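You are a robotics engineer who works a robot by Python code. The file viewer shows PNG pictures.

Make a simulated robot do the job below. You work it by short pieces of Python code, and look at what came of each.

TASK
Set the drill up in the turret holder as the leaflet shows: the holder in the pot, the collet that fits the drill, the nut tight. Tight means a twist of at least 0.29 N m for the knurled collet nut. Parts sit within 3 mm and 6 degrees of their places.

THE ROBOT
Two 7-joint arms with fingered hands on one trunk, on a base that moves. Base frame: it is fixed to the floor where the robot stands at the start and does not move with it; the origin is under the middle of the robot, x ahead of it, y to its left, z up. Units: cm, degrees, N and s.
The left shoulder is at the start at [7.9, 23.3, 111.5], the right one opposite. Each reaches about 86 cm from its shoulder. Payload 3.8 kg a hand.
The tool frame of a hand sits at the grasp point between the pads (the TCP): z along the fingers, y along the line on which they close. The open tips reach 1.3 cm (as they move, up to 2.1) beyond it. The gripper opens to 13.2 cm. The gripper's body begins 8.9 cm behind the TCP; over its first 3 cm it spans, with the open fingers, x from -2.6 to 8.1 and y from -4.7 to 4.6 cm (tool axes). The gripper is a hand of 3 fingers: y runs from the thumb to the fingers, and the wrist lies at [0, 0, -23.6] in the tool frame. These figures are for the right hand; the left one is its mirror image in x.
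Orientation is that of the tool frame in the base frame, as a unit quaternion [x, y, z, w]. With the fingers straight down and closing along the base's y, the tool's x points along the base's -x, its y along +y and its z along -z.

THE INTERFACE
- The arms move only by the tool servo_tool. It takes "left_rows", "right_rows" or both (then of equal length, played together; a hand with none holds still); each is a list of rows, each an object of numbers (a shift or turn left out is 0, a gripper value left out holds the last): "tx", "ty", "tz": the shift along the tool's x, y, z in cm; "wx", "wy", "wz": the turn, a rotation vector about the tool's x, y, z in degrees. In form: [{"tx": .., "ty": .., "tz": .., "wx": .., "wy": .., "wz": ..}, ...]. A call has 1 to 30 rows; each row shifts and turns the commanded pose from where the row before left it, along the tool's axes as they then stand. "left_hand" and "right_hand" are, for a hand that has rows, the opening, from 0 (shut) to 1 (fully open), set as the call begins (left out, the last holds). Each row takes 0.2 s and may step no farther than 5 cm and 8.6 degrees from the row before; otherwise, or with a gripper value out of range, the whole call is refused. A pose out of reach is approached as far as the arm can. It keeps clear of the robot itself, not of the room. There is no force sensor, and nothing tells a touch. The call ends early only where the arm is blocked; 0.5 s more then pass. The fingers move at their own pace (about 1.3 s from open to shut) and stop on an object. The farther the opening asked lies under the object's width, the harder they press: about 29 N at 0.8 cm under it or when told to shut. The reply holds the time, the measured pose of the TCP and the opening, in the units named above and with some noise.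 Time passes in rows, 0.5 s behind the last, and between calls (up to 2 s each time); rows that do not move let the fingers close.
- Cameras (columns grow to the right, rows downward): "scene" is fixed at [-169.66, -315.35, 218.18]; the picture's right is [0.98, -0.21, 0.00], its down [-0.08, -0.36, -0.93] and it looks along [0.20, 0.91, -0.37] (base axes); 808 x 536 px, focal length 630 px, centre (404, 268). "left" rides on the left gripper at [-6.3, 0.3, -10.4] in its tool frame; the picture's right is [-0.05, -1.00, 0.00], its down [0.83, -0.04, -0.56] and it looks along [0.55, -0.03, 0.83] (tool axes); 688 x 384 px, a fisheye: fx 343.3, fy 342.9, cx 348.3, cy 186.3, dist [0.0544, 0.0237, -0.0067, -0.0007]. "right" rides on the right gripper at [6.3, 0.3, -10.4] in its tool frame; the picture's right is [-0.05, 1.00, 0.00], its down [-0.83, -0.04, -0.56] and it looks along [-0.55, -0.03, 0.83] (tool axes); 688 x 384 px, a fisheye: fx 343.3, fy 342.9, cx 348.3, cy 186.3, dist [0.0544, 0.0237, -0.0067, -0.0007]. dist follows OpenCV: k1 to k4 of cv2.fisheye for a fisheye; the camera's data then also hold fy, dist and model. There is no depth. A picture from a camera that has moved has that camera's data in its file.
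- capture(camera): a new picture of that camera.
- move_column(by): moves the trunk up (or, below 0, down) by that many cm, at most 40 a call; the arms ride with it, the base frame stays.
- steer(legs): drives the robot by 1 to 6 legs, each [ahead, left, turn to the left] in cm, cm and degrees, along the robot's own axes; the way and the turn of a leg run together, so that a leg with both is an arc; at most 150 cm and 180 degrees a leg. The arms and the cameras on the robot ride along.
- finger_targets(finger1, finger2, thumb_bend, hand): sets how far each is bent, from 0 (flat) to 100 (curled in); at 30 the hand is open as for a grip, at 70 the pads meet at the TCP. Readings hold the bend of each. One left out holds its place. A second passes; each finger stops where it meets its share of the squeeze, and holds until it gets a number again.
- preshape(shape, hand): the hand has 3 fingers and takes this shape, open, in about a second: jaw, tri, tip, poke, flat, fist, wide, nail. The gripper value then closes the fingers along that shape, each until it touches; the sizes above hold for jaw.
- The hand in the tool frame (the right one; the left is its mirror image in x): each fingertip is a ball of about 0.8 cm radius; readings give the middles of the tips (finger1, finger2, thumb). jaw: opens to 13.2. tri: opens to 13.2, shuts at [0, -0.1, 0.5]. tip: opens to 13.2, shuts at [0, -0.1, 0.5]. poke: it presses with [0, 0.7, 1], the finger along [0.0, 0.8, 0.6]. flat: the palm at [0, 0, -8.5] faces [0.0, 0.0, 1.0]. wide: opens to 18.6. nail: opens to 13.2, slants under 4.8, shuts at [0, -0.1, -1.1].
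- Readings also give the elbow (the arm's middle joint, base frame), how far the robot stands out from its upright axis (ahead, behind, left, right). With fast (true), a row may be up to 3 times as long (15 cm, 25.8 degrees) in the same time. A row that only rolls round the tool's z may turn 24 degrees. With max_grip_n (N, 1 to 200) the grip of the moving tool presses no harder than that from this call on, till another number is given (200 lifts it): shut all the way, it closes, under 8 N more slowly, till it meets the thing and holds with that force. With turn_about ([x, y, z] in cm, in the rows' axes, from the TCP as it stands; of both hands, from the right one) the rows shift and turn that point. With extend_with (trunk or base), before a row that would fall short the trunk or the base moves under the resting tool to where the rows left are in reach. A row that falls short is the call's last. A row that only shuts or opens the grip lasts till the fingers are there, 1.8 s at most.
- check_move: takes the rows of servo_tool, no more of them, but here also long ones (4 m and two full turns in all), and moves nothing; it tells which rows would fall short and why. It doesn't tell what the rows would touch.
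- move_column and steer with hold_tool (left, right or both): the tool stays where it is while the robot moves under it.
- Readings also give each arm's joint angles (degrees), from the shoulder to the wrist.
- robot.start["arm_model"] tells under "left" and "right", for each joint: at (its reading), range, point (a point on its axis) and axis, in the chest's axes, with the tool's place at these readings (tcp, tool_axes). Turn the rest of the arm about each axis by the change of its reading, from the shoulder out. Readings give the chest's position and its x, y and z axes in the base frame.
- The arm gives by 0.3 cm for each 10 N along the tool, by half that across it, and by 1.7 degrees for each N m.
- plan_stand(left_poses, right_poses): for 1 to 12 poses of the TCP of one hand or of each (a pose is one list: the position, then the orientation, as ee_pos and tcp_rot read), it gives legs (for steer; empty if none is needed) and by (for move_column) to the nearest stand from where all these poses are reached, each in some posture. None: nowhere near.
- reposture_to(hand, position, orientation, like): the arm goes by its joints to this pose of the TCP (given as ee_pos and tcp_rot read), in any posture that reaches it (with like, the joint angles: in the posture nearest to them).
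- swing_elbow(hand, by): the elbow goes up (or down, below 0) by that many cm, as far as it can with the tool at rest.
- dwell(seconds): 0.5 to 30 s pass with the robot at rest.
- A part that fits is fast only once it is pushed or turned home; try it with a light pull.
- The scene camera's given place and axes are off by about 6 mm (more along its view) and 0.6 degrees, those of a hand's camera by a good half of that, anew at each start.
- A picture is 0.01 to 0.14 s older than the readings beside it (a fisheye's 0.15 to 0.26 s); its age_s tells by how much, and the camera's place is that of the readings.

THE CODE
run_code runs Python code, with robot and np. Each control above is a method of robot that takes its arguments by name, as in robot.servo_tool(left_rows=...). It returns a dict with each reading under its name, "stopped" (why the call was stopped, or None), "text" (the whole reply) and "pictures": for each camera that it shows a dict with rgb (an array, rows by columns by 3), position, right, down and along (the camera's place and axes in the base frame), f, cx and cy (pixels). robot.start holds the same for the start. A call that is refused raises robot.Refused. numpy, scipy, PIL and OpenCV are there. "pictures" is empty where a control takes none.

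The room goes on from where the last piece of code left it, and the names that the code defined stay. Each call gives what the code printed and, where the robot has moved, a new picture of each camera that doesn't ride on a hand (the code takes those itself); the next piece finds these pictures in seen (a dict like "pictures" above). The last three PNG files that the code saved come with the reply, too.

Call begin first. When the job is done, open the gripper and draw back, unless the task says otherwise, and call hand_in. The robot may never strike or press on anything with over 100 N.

Request:
begin()

```text
The code runs in /workdir/runs/start0.
time_s: 0.0
left_ee_pos: [48.5, 3.33, 108.73]
left_tcp_rot: [0.0, 1.0, 0.0, 0.001]
left_finger_gap: 13.21
left_shape: jaw
left_bend: [30.0, 30.0, 30.0]
left_fingertips: [[-1.21, 7.37, 0.43], [1.23, 7.41, 0.53], [0.01, -7.48, 0.48]]
left_joint angles: [128.2, 44.5, -65.2, 84.8, -71.9, 107.2, -16.6]
left_elbow: [37.73, 29.48, 122.6]
right_ee_pos: [31.0, -31.22, 116.28]
right_tcp_rot: [0.0, 1.0, 0.0, 0.001]
right_finger_gap: 13.2
right_shape: jaw
right_bend: [30.0, 30.0, 30.0]
right_fingertips: [[1.16, 7.39, 0.48], [-1.26, 7.43, 0.46], [0.03, -7.53, 0.36]]
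right_joint angles: [39.3, 128.2, 22.8, 111.7, -40.1, 105.4, 133.3]
right_elbow: [9.1, -49.14, 129.75]
trunk travel left (down, up): [-40.0, 8.2]
robot x, y, heading: [0.14, 0.14, 0.3]
stands out: [57.2, 28.0, 36.3, 57.1]
chest position: [3.34, 0.02, 110.14]
chest axes: [[0.9148, 0.0, -0.4039], [0.0, 1.0, 0.0], [0.4039, 0.0, 0.9148]]
at 0 s; pictures: scene
```

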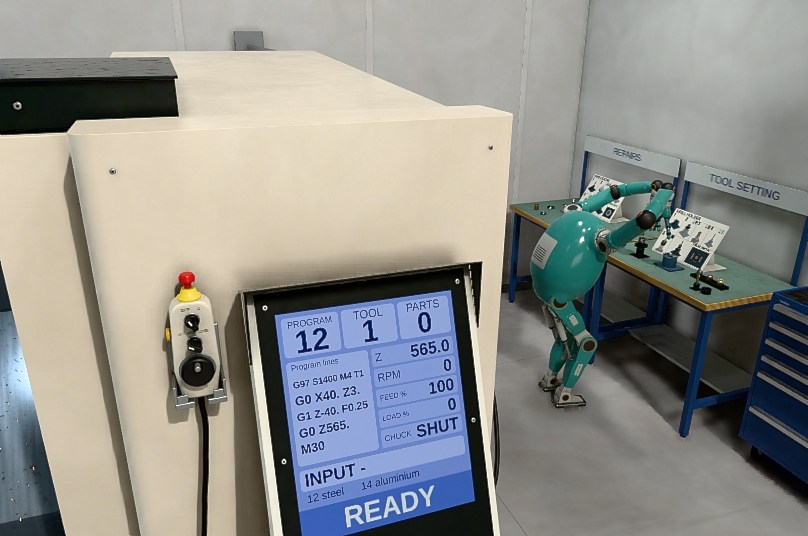

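```python
from PIL import Image
import json
print(robot.start.keys())
print(robot.start['arm_model'])
def save(rgb,name,scale=1,box=None):
    im=Image.fromarray(np.asarray(rgb).astype(np.uint8))
    if box: im=im.crop(box)
    if scale!=1: im=im.resize((int(im.width*scale),int(im.height*scale)),Image.LANCZOS)
    im.save(name)
P={}
for c in ['left','right']:
    r=robot.capture(camera=c)
    p=r['pictures'][c]; P[c]=p
    print({k:v for k,v in p.items() if k!='rgb'})
    save(p['rgb'],c+'.png',2)
save(robot.start['pictures']['scene']['rgb'],'scene.png',5,(560,150,808,350))
```

```text
dict_keys(['stopped', 'text', 'time_s', 'left_ee_pos', 'left_tcp_rot', 'left_finger_gap', 'left_shape', 'left_bend', 'left_fingertips', 'left_joint angles', 'left_elbow', 'right_ee_pos', 'right_tcp_rot', 'right_finger_gap', 'right_shape', 'right_bend', 'right_fingertips', 'right_joint angles', 'right_elbow', 'trunk travel left (down, up)', 'robot x, y, heading', 'stands out', 'chest position', 'chest axes', 'pictures', 'arm_model'])
{'left': {'at': [128.16, 44.53, -65.19, 84.8, -71.92, 107.21, -16.65], 'range': [[-66.0, 170.0], [-23.0, 147.0], [-147.0, 147.0], [2.0, 144.0], [-164.0, 164.0], [-115.0, 115.0], [-172.0, 172.0]], 'point': [[2.0, 17.39, 0.0], [3.6, 23.32, 3.15], [10.36, 25.99, 9.54], [26.32, 29.44, 25.39], [29.61, 21.79, 30.88], [32.27, 3.28, 38.6], [34.49, 3.27, 33.57]], 'axis': [[0.0, -0.9553, -0.2955], [-0.6179, -0.2324, 0.7511], [-0.6984, -0.2765, -0.6601], [0.7124, -0.1804, -0.6782], [-0.1314, 0.915, -0.3815], [0.8764, 0.2871, 0.3866], [-0.4036, 0.0002, 0.9149]], 'slides': [False, False, False, False, False, False, False], 'tcp': [41.81, 3.27, 16.98], 'tool_axes': [[-0.9149, -0.0006, -0.4036], [-0.0005, 1.0, -0.0004], [0.4036, -0.0002, -0.9149]]}, 'right': {'at': [39.31, 128.23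, 22.81, 111.72, -40.08, 105.43, 133.28], 'range': [[-66.0, 170.0], [-23.0, 147.0], [-147.0, 147.0], [2.0, 144.0], [-164.0, 164.0], [-115.0, 115.0], [-172.0, 172.0]], 'point': [[2.0, -17.39, 0.0], [3.29, -24.16, 0.44], [1.09, -31.99, 5.68], [-2.61, -49.11, 20.21], [2.38, -44.62, 27.59], [13.18, -31.25, 38.28], [15.41, -31.26, 33.25]], 'axis': [[0.0, -0.9553, 0.2955], [-0.7737, -0.1872, -0.6052], [-0.2275, -0.8095, 0.5412], [-0.845, 0.4403, 0.3035], [0.5338, 0.6603, 0.5282], [-0.6259, 0.7286, -0.2784], [0.4061, -0.0002, -0.9138]], 'slides': [False, False, False, False, False, False, False], 'tcp': [22.78, -31.26, 16.68], 'tool_axes': [[-0.9138, 0.0008, -0.4061], [0.0009, 1.0, 0.0001], [0.4061, -0.0002, -0.9138]]}}
{'position': array([ 54.7 ,   3.75, 119.17]), 'right': array([ 5.160e-02, -9.987e-01, -3.000e-04]), 'down': array([-0.8303, -0.0431,  0.5556]), 'along': array([-0.555 , -0.0283, -0.8315]), 'f': 343.3, 'cx': 348.3, 'cy': 186.3, 'fy': 342.9, 'dist': array([ 0.0544,  0.0237, -0.0067, -0.0007]), 'model': 'fisheye', 'age_s': 0.231}
{'position': array([ 24.46, -30.95, 126.57]), 'right': array([ 5.240e-02,  9.986e-01, -7.000e-04]), 'down': array([ 0.8284, -0.0431,  0.5584]), 'along': array([ 0.5576, -0.0299, -0.8296]), 'f': 343.3, 'cx': 348.3, 'cy': 186.3, 'fy': 342.9, 'dist': array([ 0.0544,  0.0237, -0.0067, -0.0007]), 'model': 'fisheye', 'age_s': 0.225}
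at 0 s; pictures: left.png, right.png, scene.png
```

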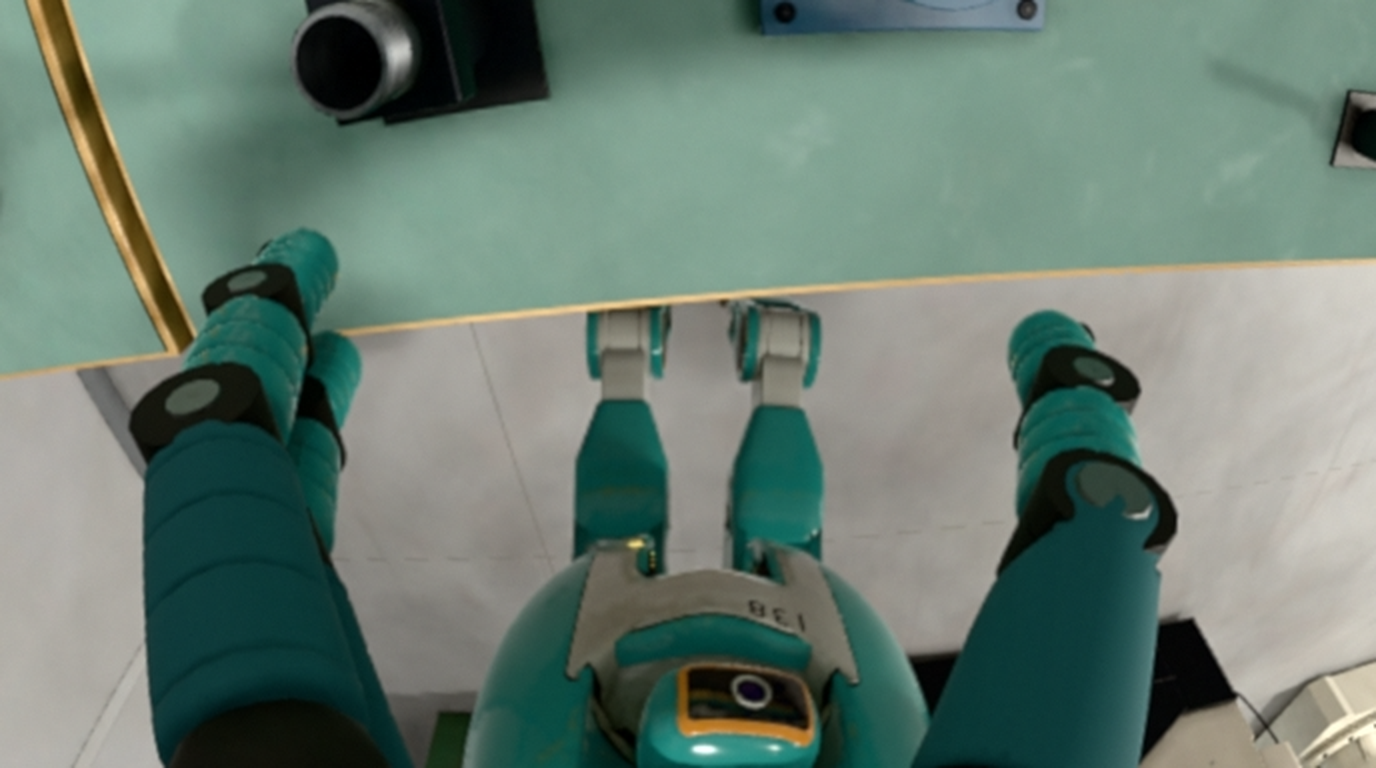

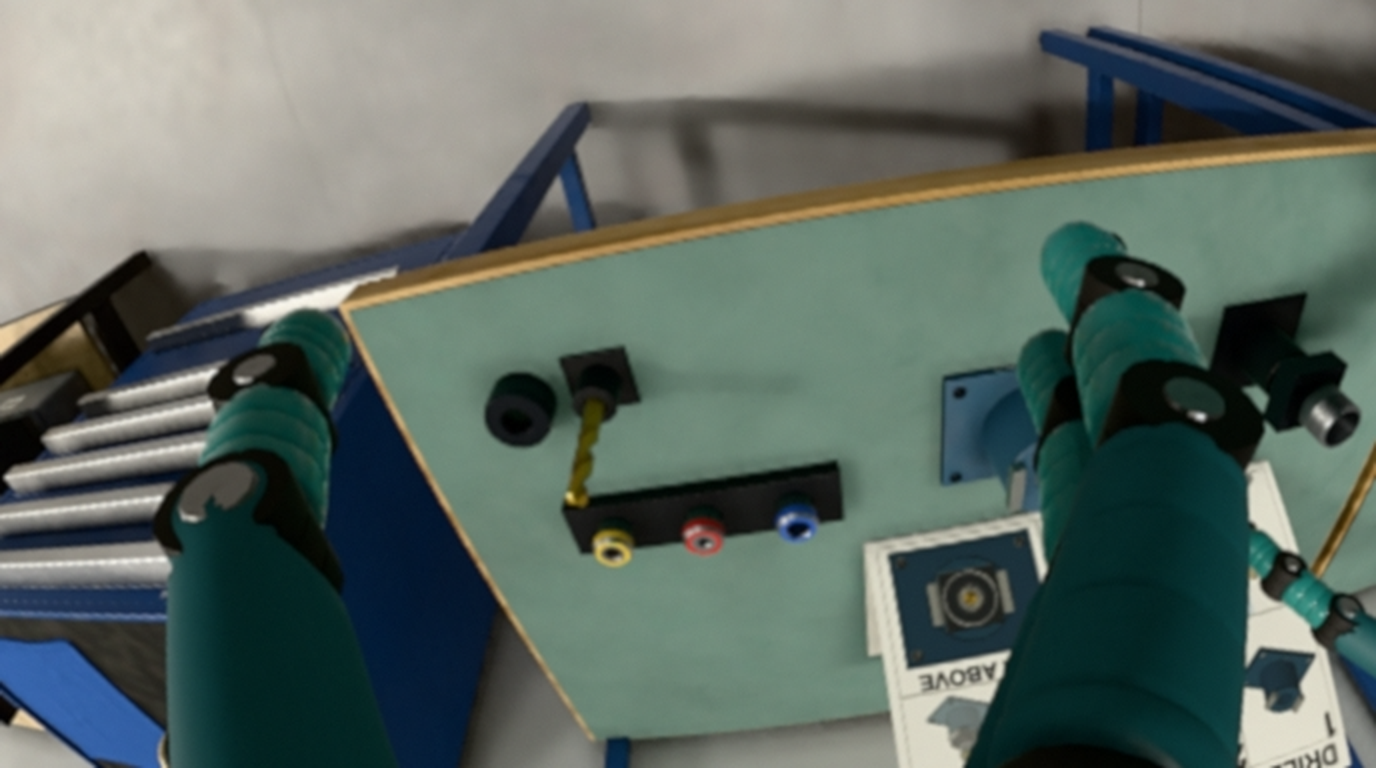

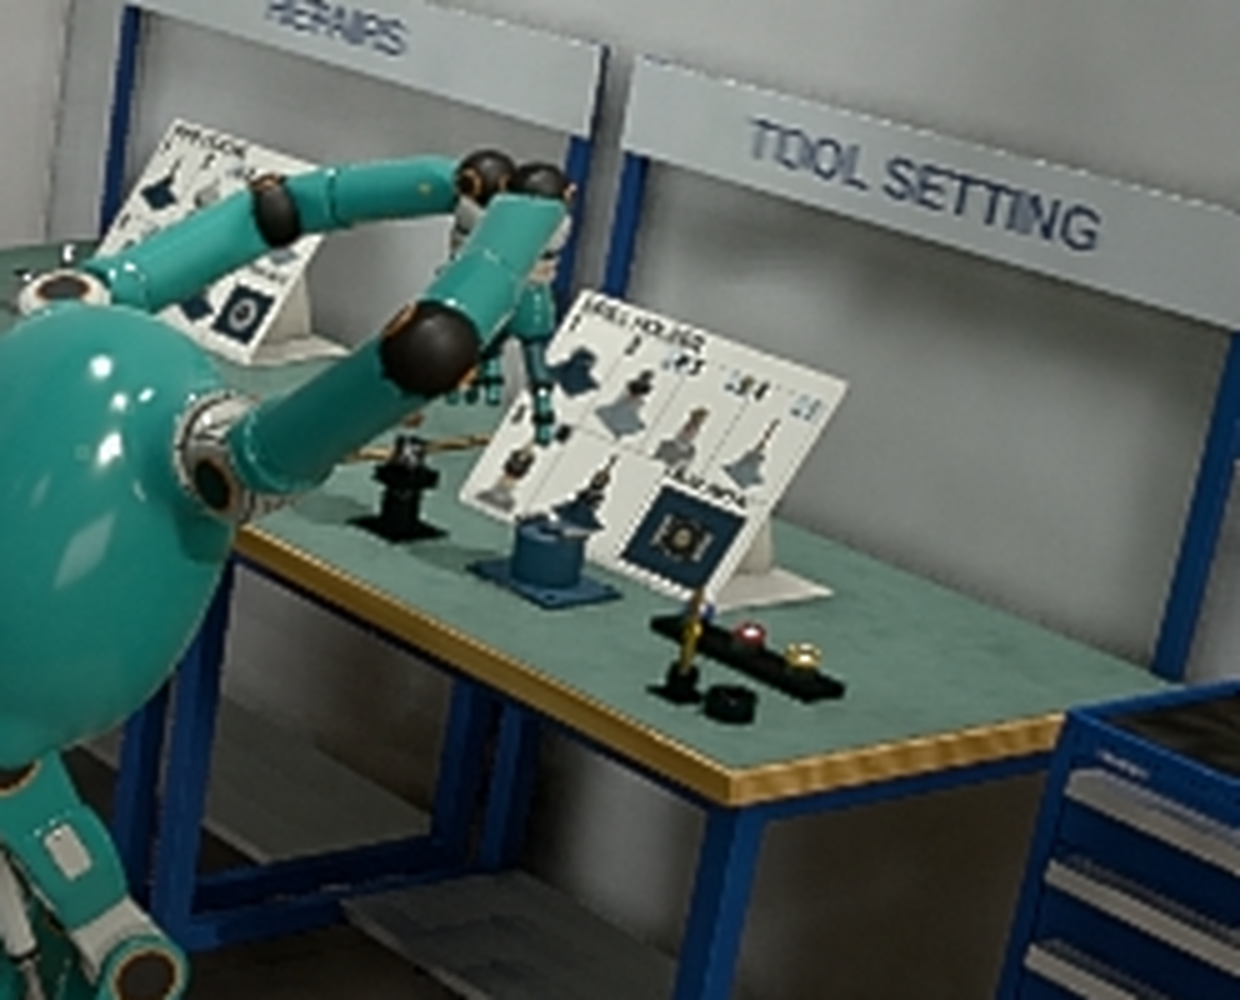

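```python
import cv2, time
from scipy.spatial.transform import Rotation as Rot, Slerp
np.set_printoptions(precision=2,suppress=True)
S=dict(robot.start)
def upd(r):
    for k,v in r.items():
        if k!='pictures': S[k]=v
    return r
def ray(p,u,v):
    if p.get('model')=='fisheye':
        K=np.array([[p['f'],0,p['cx']],[0,p['fy'],p['cy']],[0,0,1.]])
        x=(u-p['cx'])/p['f']; y=(v-p['cy'])/p['fy']
        td=np.hypot(x,y); k=p['dist']; th=td
        for i in range(20):
            f=th*(1+k[0]*th**2+k[1]*th**4+k[2]*th**6+k[3]*th**8)-td
            df=1+3*k[0]*th**2+5*k[1]*th**4+7*k[2]*th**6+9*k[3]*th**8
            th-=f/df
        s=np.sin(th)/td if td>1e-9 else 1
        d=np.array([x*s,y*s,np.cos(th)])
    else:
        d=np.array([(u-p['cx'])/p['f'],(v-p['cy'])/p['f'],1.])
    d=d[0]*np.array(p['right'])+d[1]*np.array(p['down'])+d[2]*np.array(p['along'])
    return np.array(p['position'],float),d/np.linalg.norm(d)
def proj(p,X):
    X=np.asarray(X,float)
    D=X-np.array(p['position'])
    x=D@np.array(p['right']);y=D@np.array(p['down']);z=D@np.array(p['along'])
    if p.get('model')=='fisheye':
        r=np.hypot(x,y)+1e-12; th=np.arctan2(r,z);k=p['dist']
        td=th*(1+k[0]*th**2+k[1]*th**4+k[2]*th**6+k[3]*th**8)
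        return np.stack([p['cx']+p['f']*td*x/r,p['cy']+p['fy']*td*y/r],-1)
    return np.stack([p['cx']+p['f']*x/z,p['cy']+p['f']*y/z],-1)
def onz(p,u,v,z):
    o,d=ray(p,u,v); return o+d*(z-o[2])/d[2]
def tri(obs):
    A=np.zeros((3,3));b=np.zeros(3);R=[]
    for p,u,v in obs:
        o,d=ray(p,u,v);M=np.eye(3)-np.outer(d,d);A+=M;b+=M@o;R.append((o,M))
    X=np.linalg.solve(A,b)
    return X,np.array([np.linalg.norm(M@(X-o)) for o,M in R])
sc=robot.start['pictures']['scene']
def sp(u,v): return (sc,560+u/5-0.4,150+v/5-0.4)
R0=P['right'];L0=P['left']
print('corner',tri([sp(735,775),(R0,342/2,308/2)]))
print('yellow',tri([sp(803,652),(R0,613/2,549/2)]))
print('red',tri([sp(750,630),(R0,703/2,537/2)]))
print('nut',tri([sp(730,695),(R0,520/2,417/2)]))
print('holder',tri([sp(412,443),(R0,1332/2,420/2),(L0,340/2,62/2)]))
print('drill',tri([sp(700,592),(R0,575/2,497/2)]))
print('potplate',tri([sp(545,600),(R0,943/2,376/2),(L0,1045/2,28/2)]))
```

```text
corner (array([ 46.55, -60.14,  82.01]), array([0.22, 0.22]))
yellow (array([ 69.06, -40.53,  86.16]), array([0.63, 0.63]))
red (array([ 68.42, -32.63,  85.65]), array([0.6, 0.6]))
nut (array([ 55.78, -46.4 ,  84.48]), array([0.39, 0.39]))
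holder (array([52.56, 15.76, 94.29]), array([2.36, 1.04, 1.55]))
drill (array([ 54.78, -40.36,  94.32]), array([0.6, 0.6]))
potplate (array([ 54.1 , -14.18,  83.68]), array([0.9 , 0.9 , 0.65]))
at 0 s; pictures: none, as the robot has not moved
```

```python
def pose(h): return np.array(S[h+'_ee_pos'],float),Rot.from_quat(S[h+'_tcp_rot'])
def mkrows(p0,R0,p1,R1,step=3.0,ang=7.0,nmin=1):
    p1=np.array(p1,float)
    rv=(R0.inv()*R1).as_rotvec()
    n=int(max(nmin,np.ceil(np.linalg.norm(p1-p0)/step),np.ceil(np.degrees(np.linalg.norm(rv))/ang)))
    rows=[];Rc=R0
    for i in range(n):
        t=Rc.inv().apply((p1-p0)/n);w=np.degrees(rv/n)
        rows.append(dict(tx=float(t[0]),ty=float(t[1]),tz=float(t[2]),wx=float(w[0]),wy=float(w[1]),wz=float(w[2])))
        Rc=Rc*Rot.from_rotvec(rv/n)
    return rows
def servo(h,rows,grip=None,**kw):
    r=None
    for i in range(0,len(rows),30):
        a={h+'_rows':rows[i:i+30]}
        if grip is not None and i==0: a[h+'_hand']=grip
        r=upd(robot.servo_tool(**a,**kw))
        if r['stopped']: print('STOPPED',r['stopped']);break
    return r
def move(h,p,R=None,step=3.0,ang=7.0,grip=None,quiet=False,**kw):
    p0,R0=pose(h)
    if R is None:R=R0
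    r=servo(h,mkrows(p0,R0,p,R,step,ang),grip,**kw)
    p1,R1=pose(h)
    if not quiet: print(h,'at',p1,'err',p1-np.array(p),'roterr',np.degrees((R1*R.inv()).as_rotvec()),'gap',S[h+'_finger_gap'],'j',S[h+'_joint angles'])
    return r
def check(h,p,R=None):
    p0,R0=pose(h)
    if R is None:R=R0
    r=robot.check_move(**{h+'_rows':mkrows(p0,R0,p,R,12,20)})
    print(r['text'])
DOWN=Rot.from_quat([0,1,0,0])
def ori(yaw=0,pitch=0,roll=0):
    # fingers down, then pitch (fingers toward +x), roll (about x), then yaw about z
    return Rot.from_euler('z',yaw,degrees=True)*Rot.from_euler('x',roll,degrees=True)*Rot.from_euler('y',-pitch,degrees=True)*DOWN
PICS={}
def cap(c,name=None,scale=2,flip=False):
    r=robot.capture(camera=c);upd(r);p=r['pictures'][c]
    p['tcp']=pose(c) if c!='scene' else None
    if name:
        PICS[name]=p
        rgb=p['rgb'][::-1,::-1] if flip else p['rgb']
        if scale: save(rgb,name+'.png',scale)
    return p
print(ori(0,20).as_matrix())
check('left',[42,30,112],DOWN)
check('right',[48,-8,113],ori(0,20))
```

```text
[[-0.94  0.    0.34]
 [ 0.    1.    0.  ]
 [-0.34  0.   -0.94]]
every row is in reach
left fingertips at the last pose, as now bent (base frame): [[43.1, 37.3, 111.5], [40.7, 37.3, 111.5], [42.0, 22.4, 111.6]]
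right hand would fall short: row 3 (row 3: joint 2 at its end (1 is at the shoulder); short by 7.3 cm and 5.0 degrees; another posture of the arm reaches the last pose; with extend_with the robot looks for a place from which the rows are in reach)
right fingertips at the last pose, as now bent (base frame): [[47.0, -0.7, 112.0], [49.3, -0.7, 112.8], [48.1, -15.6, 112.5]]
at 0 s; pictures: scene
```

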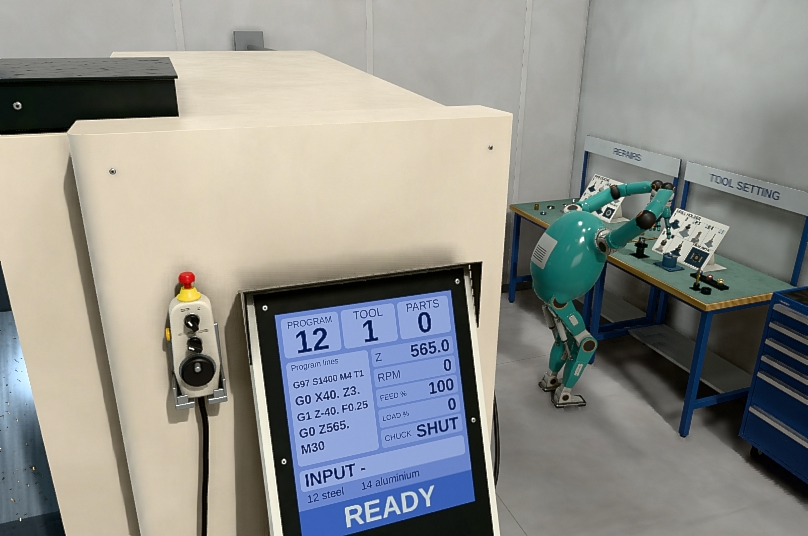

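```python
from scipy.optimize import least_squares
AM=robot.start['arm_model']
def chest():
    return np.array(S['chest position']),np.array(S['chest axes']).T
def fk(h,q,ch=None):
    m=AM[h]; Rm=np.eye(3); t=np.zeros(3); pts=[]
    for i in range(7):
        a=np.array(m['axis'][i]);a/=np.linalg.norm(a);p=np.array(m['point'][i])
        pts.append(Rm@p+t)
        Ri=Rot.from_rotvec(a*np.radians(q[i]-m['at'][i])).as_matrix()
        t=Rm@(p-Ri@p)+t;Rm=Rm@Ri
    pos=Rm@np.array(m['tcp'])+t; Rt=Rm@np.array(m['tool_axes']).T
    c,C=ch or chest()
    return c+C@pos,C@Rt,[c+C@x for x in pts]
for h in ['left','right']:
    a=fk(h,S[h+'_joint angles']);print(a[0],a[1],a[2][3],S[h+'_elbow'])
def ik(h,p,R,q0=None,n=12,ch=None,seed=0):
    rng=np.random.default_rng(seed);lim=np.array(AM[h]['range']);mid=lim.mean(1);half=(lim[:,1]-lim[:,0])/2
    Rm=R.as_matrix();out=[]
    def f(q,w):
        a,b,_=fk(h,q,ch)
        return np.r_[a-p,np.degrees(Rot.from_matrix(Rm.T@b).as_rotvec())*0.5,w*((q-mid)/half)**3]
    for k in range(n):
        s=np.clip(q0,lim[:,0]+1,lim[:,1]-1) if (k==0 and q0 is not None) else mid+half*rng.uniform(-.8,.8,7)
        r=least_squares(f,s,bounds=(lim[:,0],lim[:,1]),args=(0.3,),max_nfev=60)
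        e=np.linalg.norm(r.fun[:6]);mg=np.min(np.minimum(r.x-lim[:,0],lim[:,1]-r.x))
        if e<0.5 and not any(np.abs(r.x-o[1]).max()<8 for o in out): out.append((mg,r.x,fk(h,r.x,ch)[2][3]))
    out.sort(key=lambda o:-o[0]);return out
t0=time.time()
for nm,h,p,R in [('r look','right',[48,-8,113],ori(0,20)),('r look180','right',[55,-8,113],ori(180,-60)),('l look','left',[52,0,113],ori(180,-20)),('r pot0','right',[59,-8,100],ori(0)),('r pot90','right',[59,-8,100],ori(90)),('r pot180','right',[59,-8,100],ori(180)),('r pot-90','right',[59,-8,100],ori(-90))]:
    print(nm)
    for o in ik(h,np.array(p),R,S[h+'_joint angles'],n=6): print('  ',round(o[0]),o[1].round(0),o[2].round(0))
print(time.time()-t0)
```

```text
[ 48.43   3.26 108.8 ] [[-1. -0. -0.]
 [-0.  1. -0.]
 [ 0. -0. -1.]] [ 37.67  29.44 122.75] [37.73, 29.48, 122.6]
[ 30.94 -31.24 116.19] [[-1.  0.  0.]
 [ 0.  1.  0.]
 [-0.  0. -1.]] [  9.12 -49.1  129.67] [9.1, -49.14, 129.75]
r look
   6 [147.  61. -84. 105. -73.  90. 166.] [ 31. -36. 131.]
r look180
   18 [ 136.   62.  -81.  126. -122.   88.    6.] [ 33. -38. 126.]
   0 [  86.  -20.    7.  124.  140.  115. -100.] [30. -5. 95.]
l look
   9 [148.  45. -87.  88. -73.  89. 163.] [ 33.  28. 131.]
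r pot0
   28 [133.  44. -97.  68. -63.  87. 139.] [ 37. -29. 124.]
   5 [ 144.  -18.  118.   68. -102.  -97. -109.] [ 30.  -1. 120.]
r pot90
   26 [131.  44. -92.  68. -67.  89.  50.] [ 38. -29. 123.]
r pot180
   26 [131.  44. -92.  68. -67.  89. -40.] [ 38. -29. 123.]
   24 [129.  44. -90.  68. 111. -91. 140.] [ 38. -29. 122.]
   5 [ 144.  -18.  118.   68. -101.  -97.   71.] [ 30.  -1. 119.]
r pot-90
   22 [128.  44. -86.  68. 109. -93.  51.] [ 38. -29. 121.]
   5 [ 144.  -18.  118.   68. -101.  -97.  -19.] [ 30.  -1. 119.]
3.5556869506835938
at 0 s; pictures: none, as the robot has not moved
```

```python
print('leaf lower right',onz(R0,872/2,545/2,83))
print('leaf upper right?',[onz(sc,*sp(848,382)[1:],z) for z in (100,105,110)])
check('left',[55,0,116],ori(0,70))
for o in ik('left',np.array([55,0,116]),ori(0,70),S['left_joint angles'],n=6): print('  ',round(o[0]),o[1].round(0),o[2].round(0))
```

```text
leaf lower right [ 74.6  -16.72  83.  ]
leaf upper right? [array([106.94,   5.18, 100.  ]), array([ 95.24,  -8.38, 105.  ]), array([ 83.53, -21.94, 110.  ])]
every row is in reach
left fingertips at the last pose, as now bent (base frame): [[55.9, 7.4, 116.9], [55.0, 7.4, 114.7], [55.4, -7.5, 115.8]]
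   23 [ 144.   48.  -88.  120. -128.   92.   15.] [ 34.  29. 130.]
   5 [ 85. -15. -10. 118. 143. 110. -80.] [31.  7. 95.]
at 0 s; pictures: scene
```

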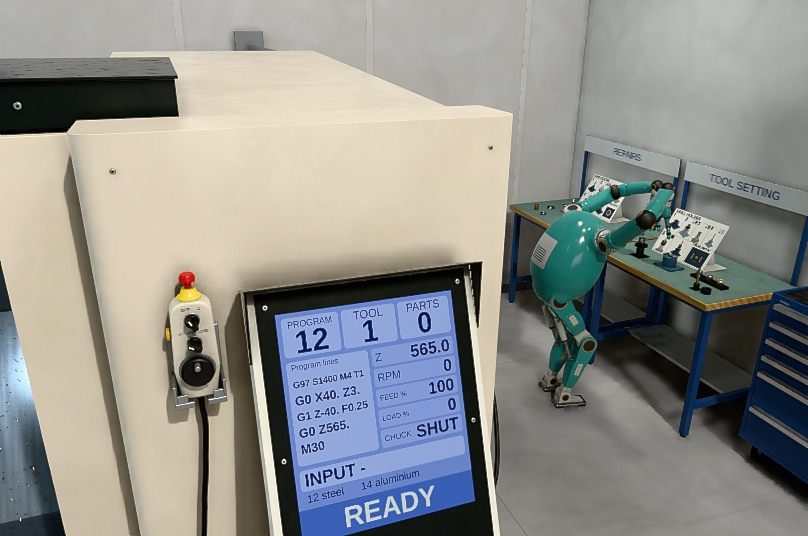

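```python
move('left',[58,0,115],ori(0,78))
robot.dwell(seconds=0.5)
p=cap('left','l1')
```

```text
left at [ 58.12  -0.02 114.77] err [ 0.12 -0.02 -0.23] roterr [-0.09  0.34 -0.07] gap 13.21 j [134.4, 45.8, -86.3, 119.1, -144.7, 95.5, 14.6]
at 3 s; pictures: scene, l1.png
```

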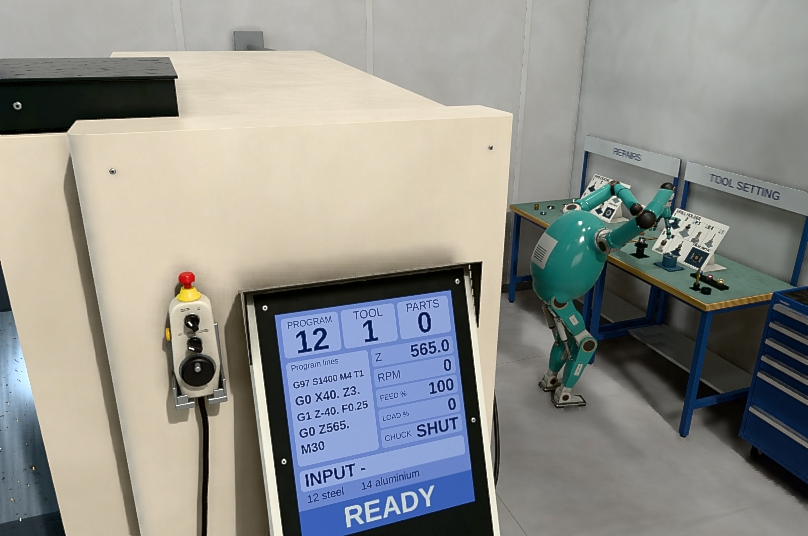

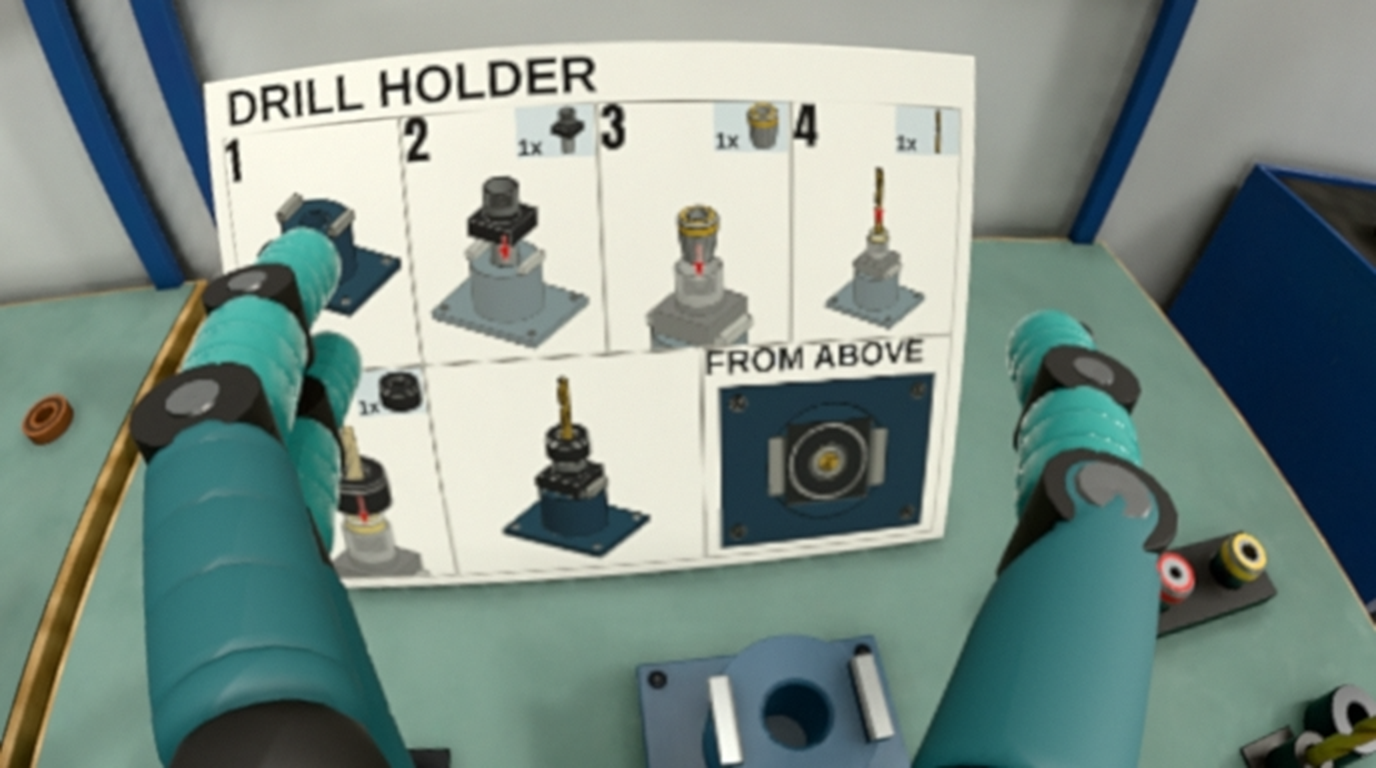

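```python
move('left',[66,10,109],ori(0,78))
p=cap('left','l2')
move('left',[66,-6,109],ori(0,78))
p=cap('left','l3')
```

```text
left at [ 65.91  10.05 109.33] err [-0.09  0.05  0.33] roterr [-0.16 -0.23  0.02] gap 13.21 j [124.0, 60.3, -92.6, 117.1, -158.3, 77.7, 12.9]
left at [ 65.95  -6.18 109.07] err [-0.05 -0.18  0.07] roterr [ 0.32 -0.07 -0.03] gap 13.21 j [129.6, 32.4, -92.1, 96.3, -152.0, 84.7, 14.2]
at 7 s; pictures: scene, l2.png, l3.png
```

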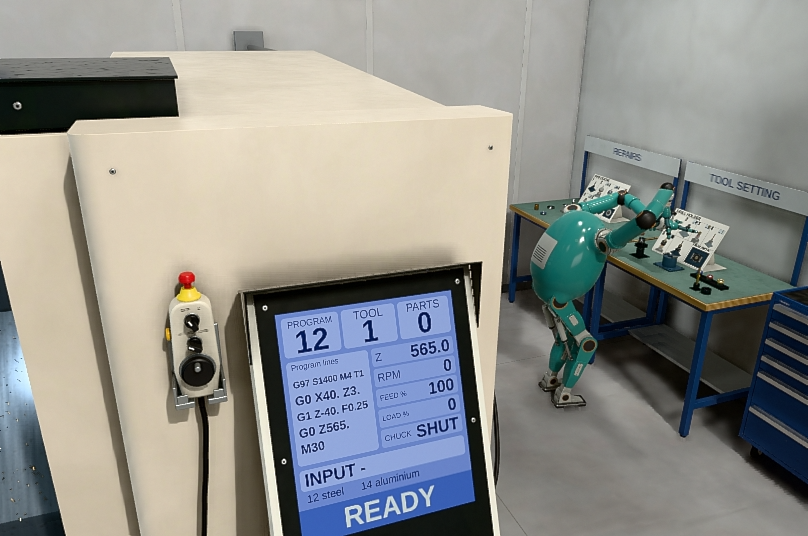

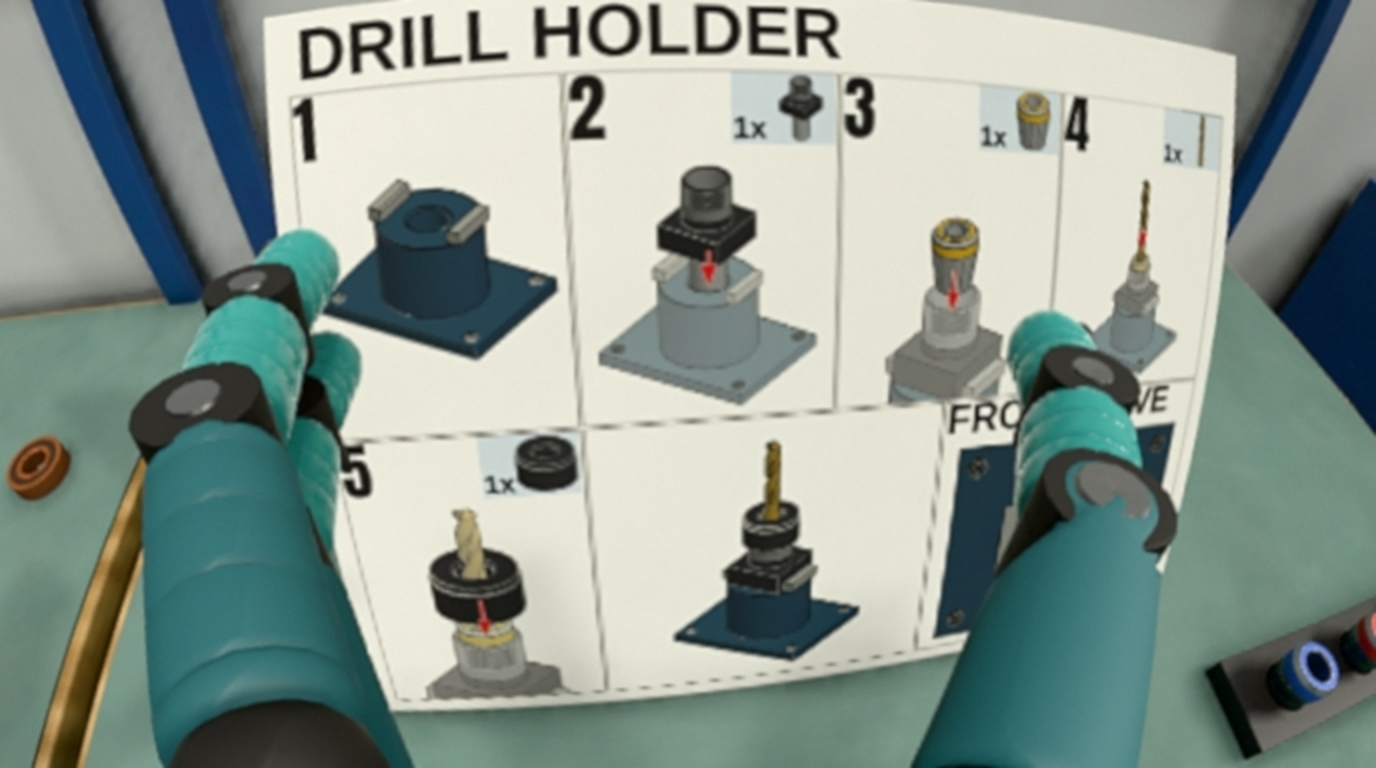

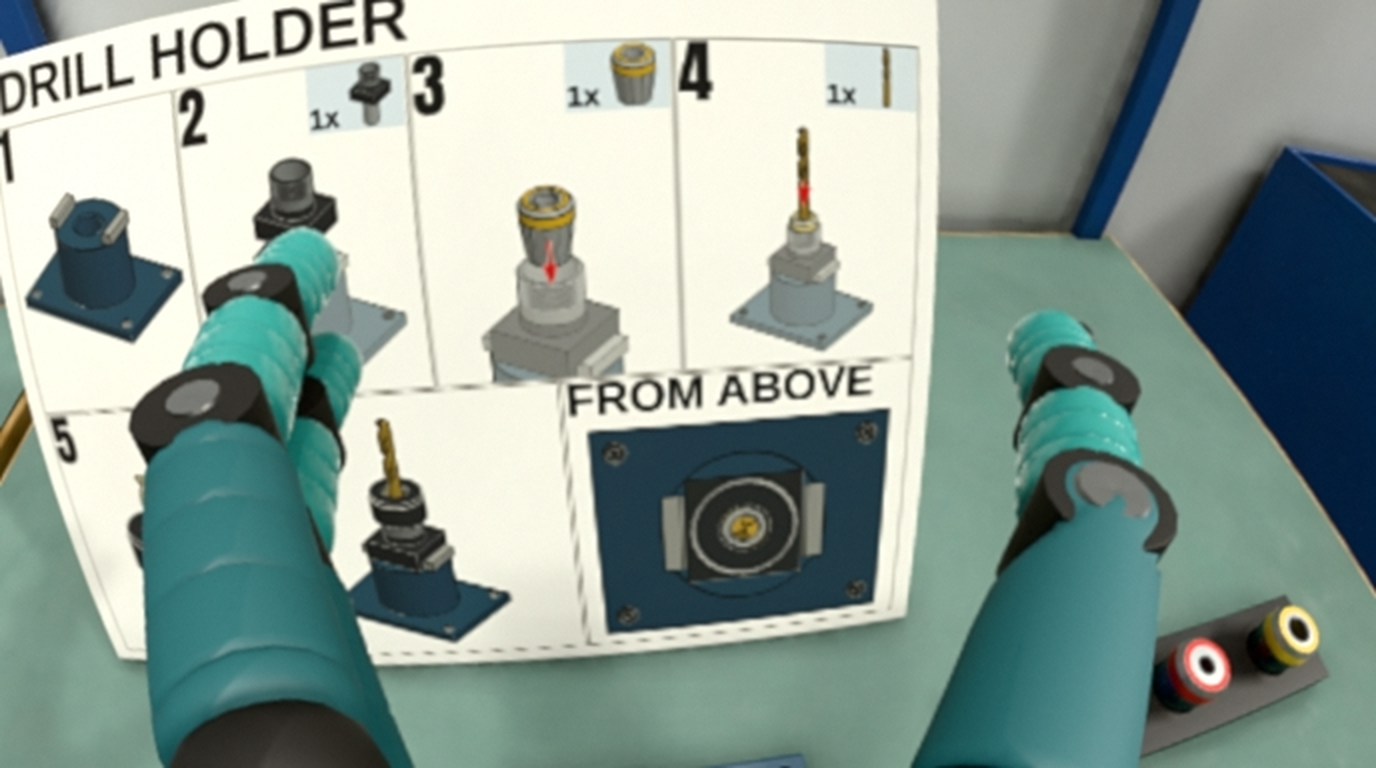

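```python
CAM={'left':(np.array([-6.3,0.3,-10.4]),np.array([0.555,-0.028,0.8315])),'right':(np.array([6.3,0.3,-10.4]),np.array([-0.555,-0.028,0.8315]))}
def lookpos(h,target,dist,R):
    c,a=CAM[h];return np.array(target,float)-R.apply(c+a*dist)
def look(h,target,dist,R,name,scale=2,go=True):
    p=lookpos(h,target,dist,R)
    if not go: print(p);check(h,p,R);return
    move(h,p,R);upd(robot.dwell(seconds=0.5));return cap(h,name,scale)
look('left',[60,-7,88],24,ori(0,36),'l4')
look('left',[53,14,92],22,ori(0,36),'l5')
look('left',[53,14,92],24,ori(-40,60),'l6',go=False)
```

```text
left at [60.27 -6.45 99.58] err [ 0.21  0.18 -0.28] roterr [-0.22 -0.11 -0.07] gap 13.21 j [125.3, 31.5, -79.6, 86.8, -112.0, 83.8, -5.3]
left at [ 52.93  14.14 102.14] err [-0.21 -0.18  0.28] roterr [0.22 0.11 0.43] gap 13.21 j [119.6, 70.3, -73.2, 124.9, -106.8, 85.6, -6.5]
[ 49.59  17.35 102.86]
every row is in reach
left fingertips at the last pose, as now bent (base frame): [[55.2, 22.4, 103.5], [54.3, 23.2, 101.4], [45.0, 11.5, 102.5]]
at 13 s; pictures: scene, l4.png, l5.png
```

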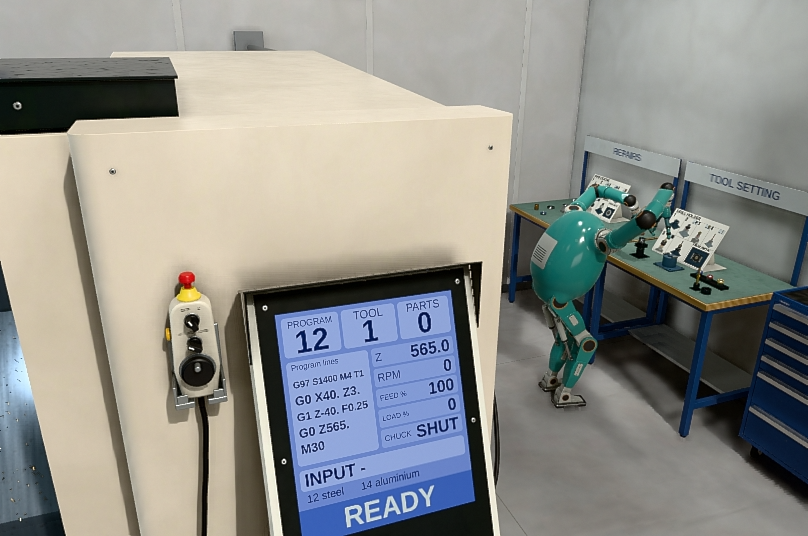

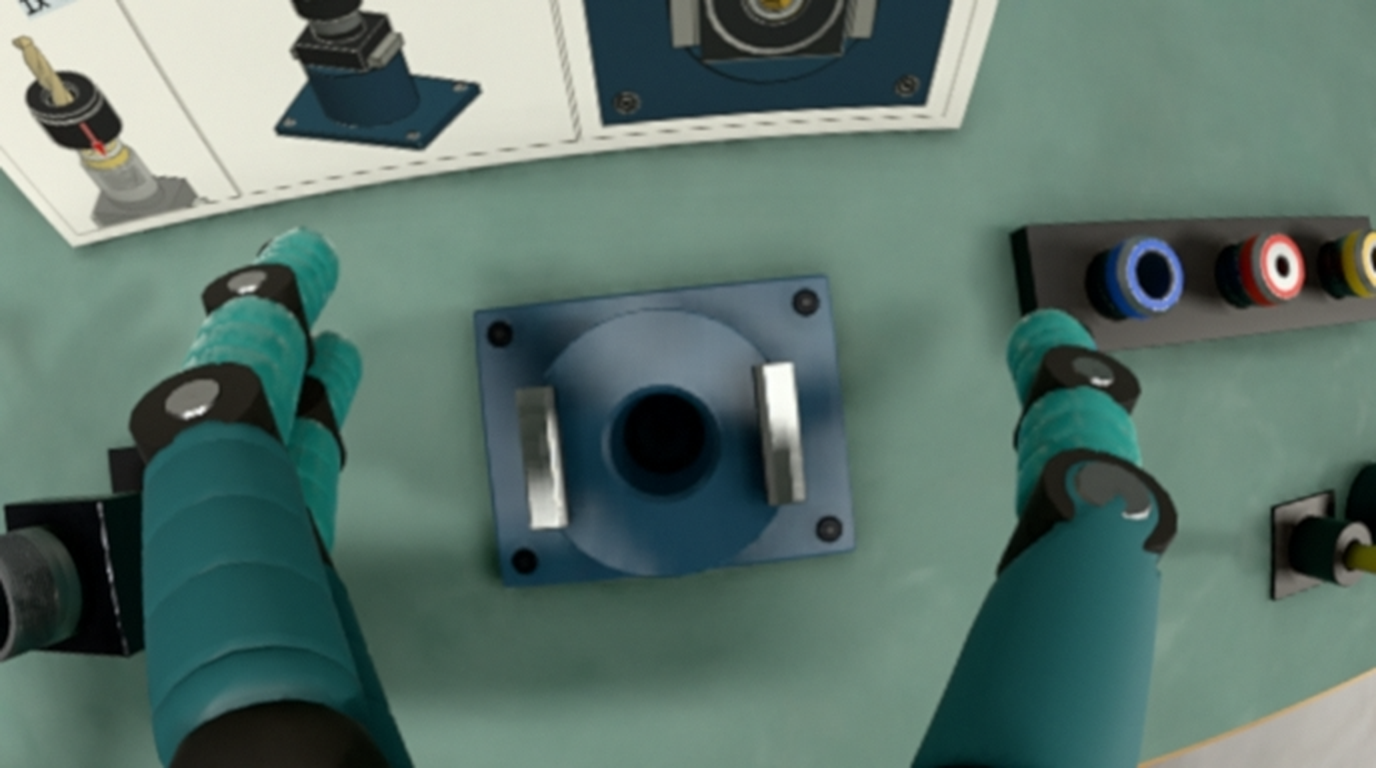

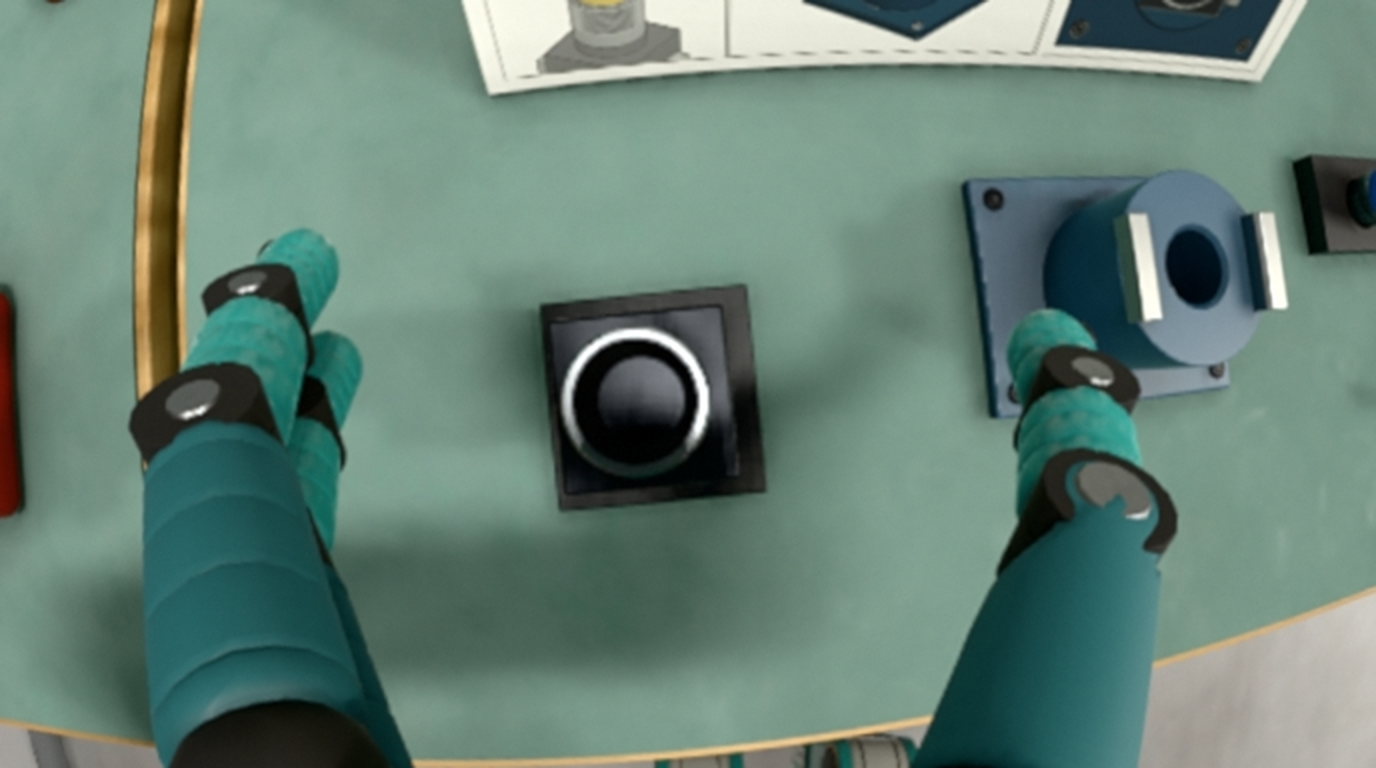

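```python
look('left',[54,12,90],24,ori(-40,65),'l6')
move('left',[56,5,106],ori(-60,10))
look('left',[56,3,88],27,ori(-90,0),'l7')
move('left',[54,3,104],ori(-170,0));upd(robot.dwell(seconds=0.5));p=cap('left','l8')
```

```text
left at [ 49.8   15.9  100.27] err [-0.08 -0.04 -0.13] roterr [ 0.15 -0.16 -0.38] gap 13.21 j [93.6, 102.3, -73.7, 141.3, -146.1, 22.8, -22.7]
left at [ 56.1    5.37 105.91] err [ 0.1   0.37 -0.09] roterr [-0.1   0.39 -0.01] gap 13.21 j [132.4, 51.0, -83.7, 79.2, -66.6, 86.6, -92.5]
left at [ 56.57  -5.62 100.11] err [0.11 0.07 0.06] roterr [-0.32 -0.   -0.  ] gap 13.21 j [130.7, 24.5, -84.2, 54.6, -70.8, 93.2, -122.0]
left at [ 54.79   0.36 103.09] err [ 0.79 -2.64 -0.91] roterr [ 0.01 -0.11 22.99] gap 13.21 j [120.6, 33.4, -59.8, 69.7, -86.7, 108.6, -172.6]
at 22 s; pictures: scene, l6.png, l7.png, l8.png
```

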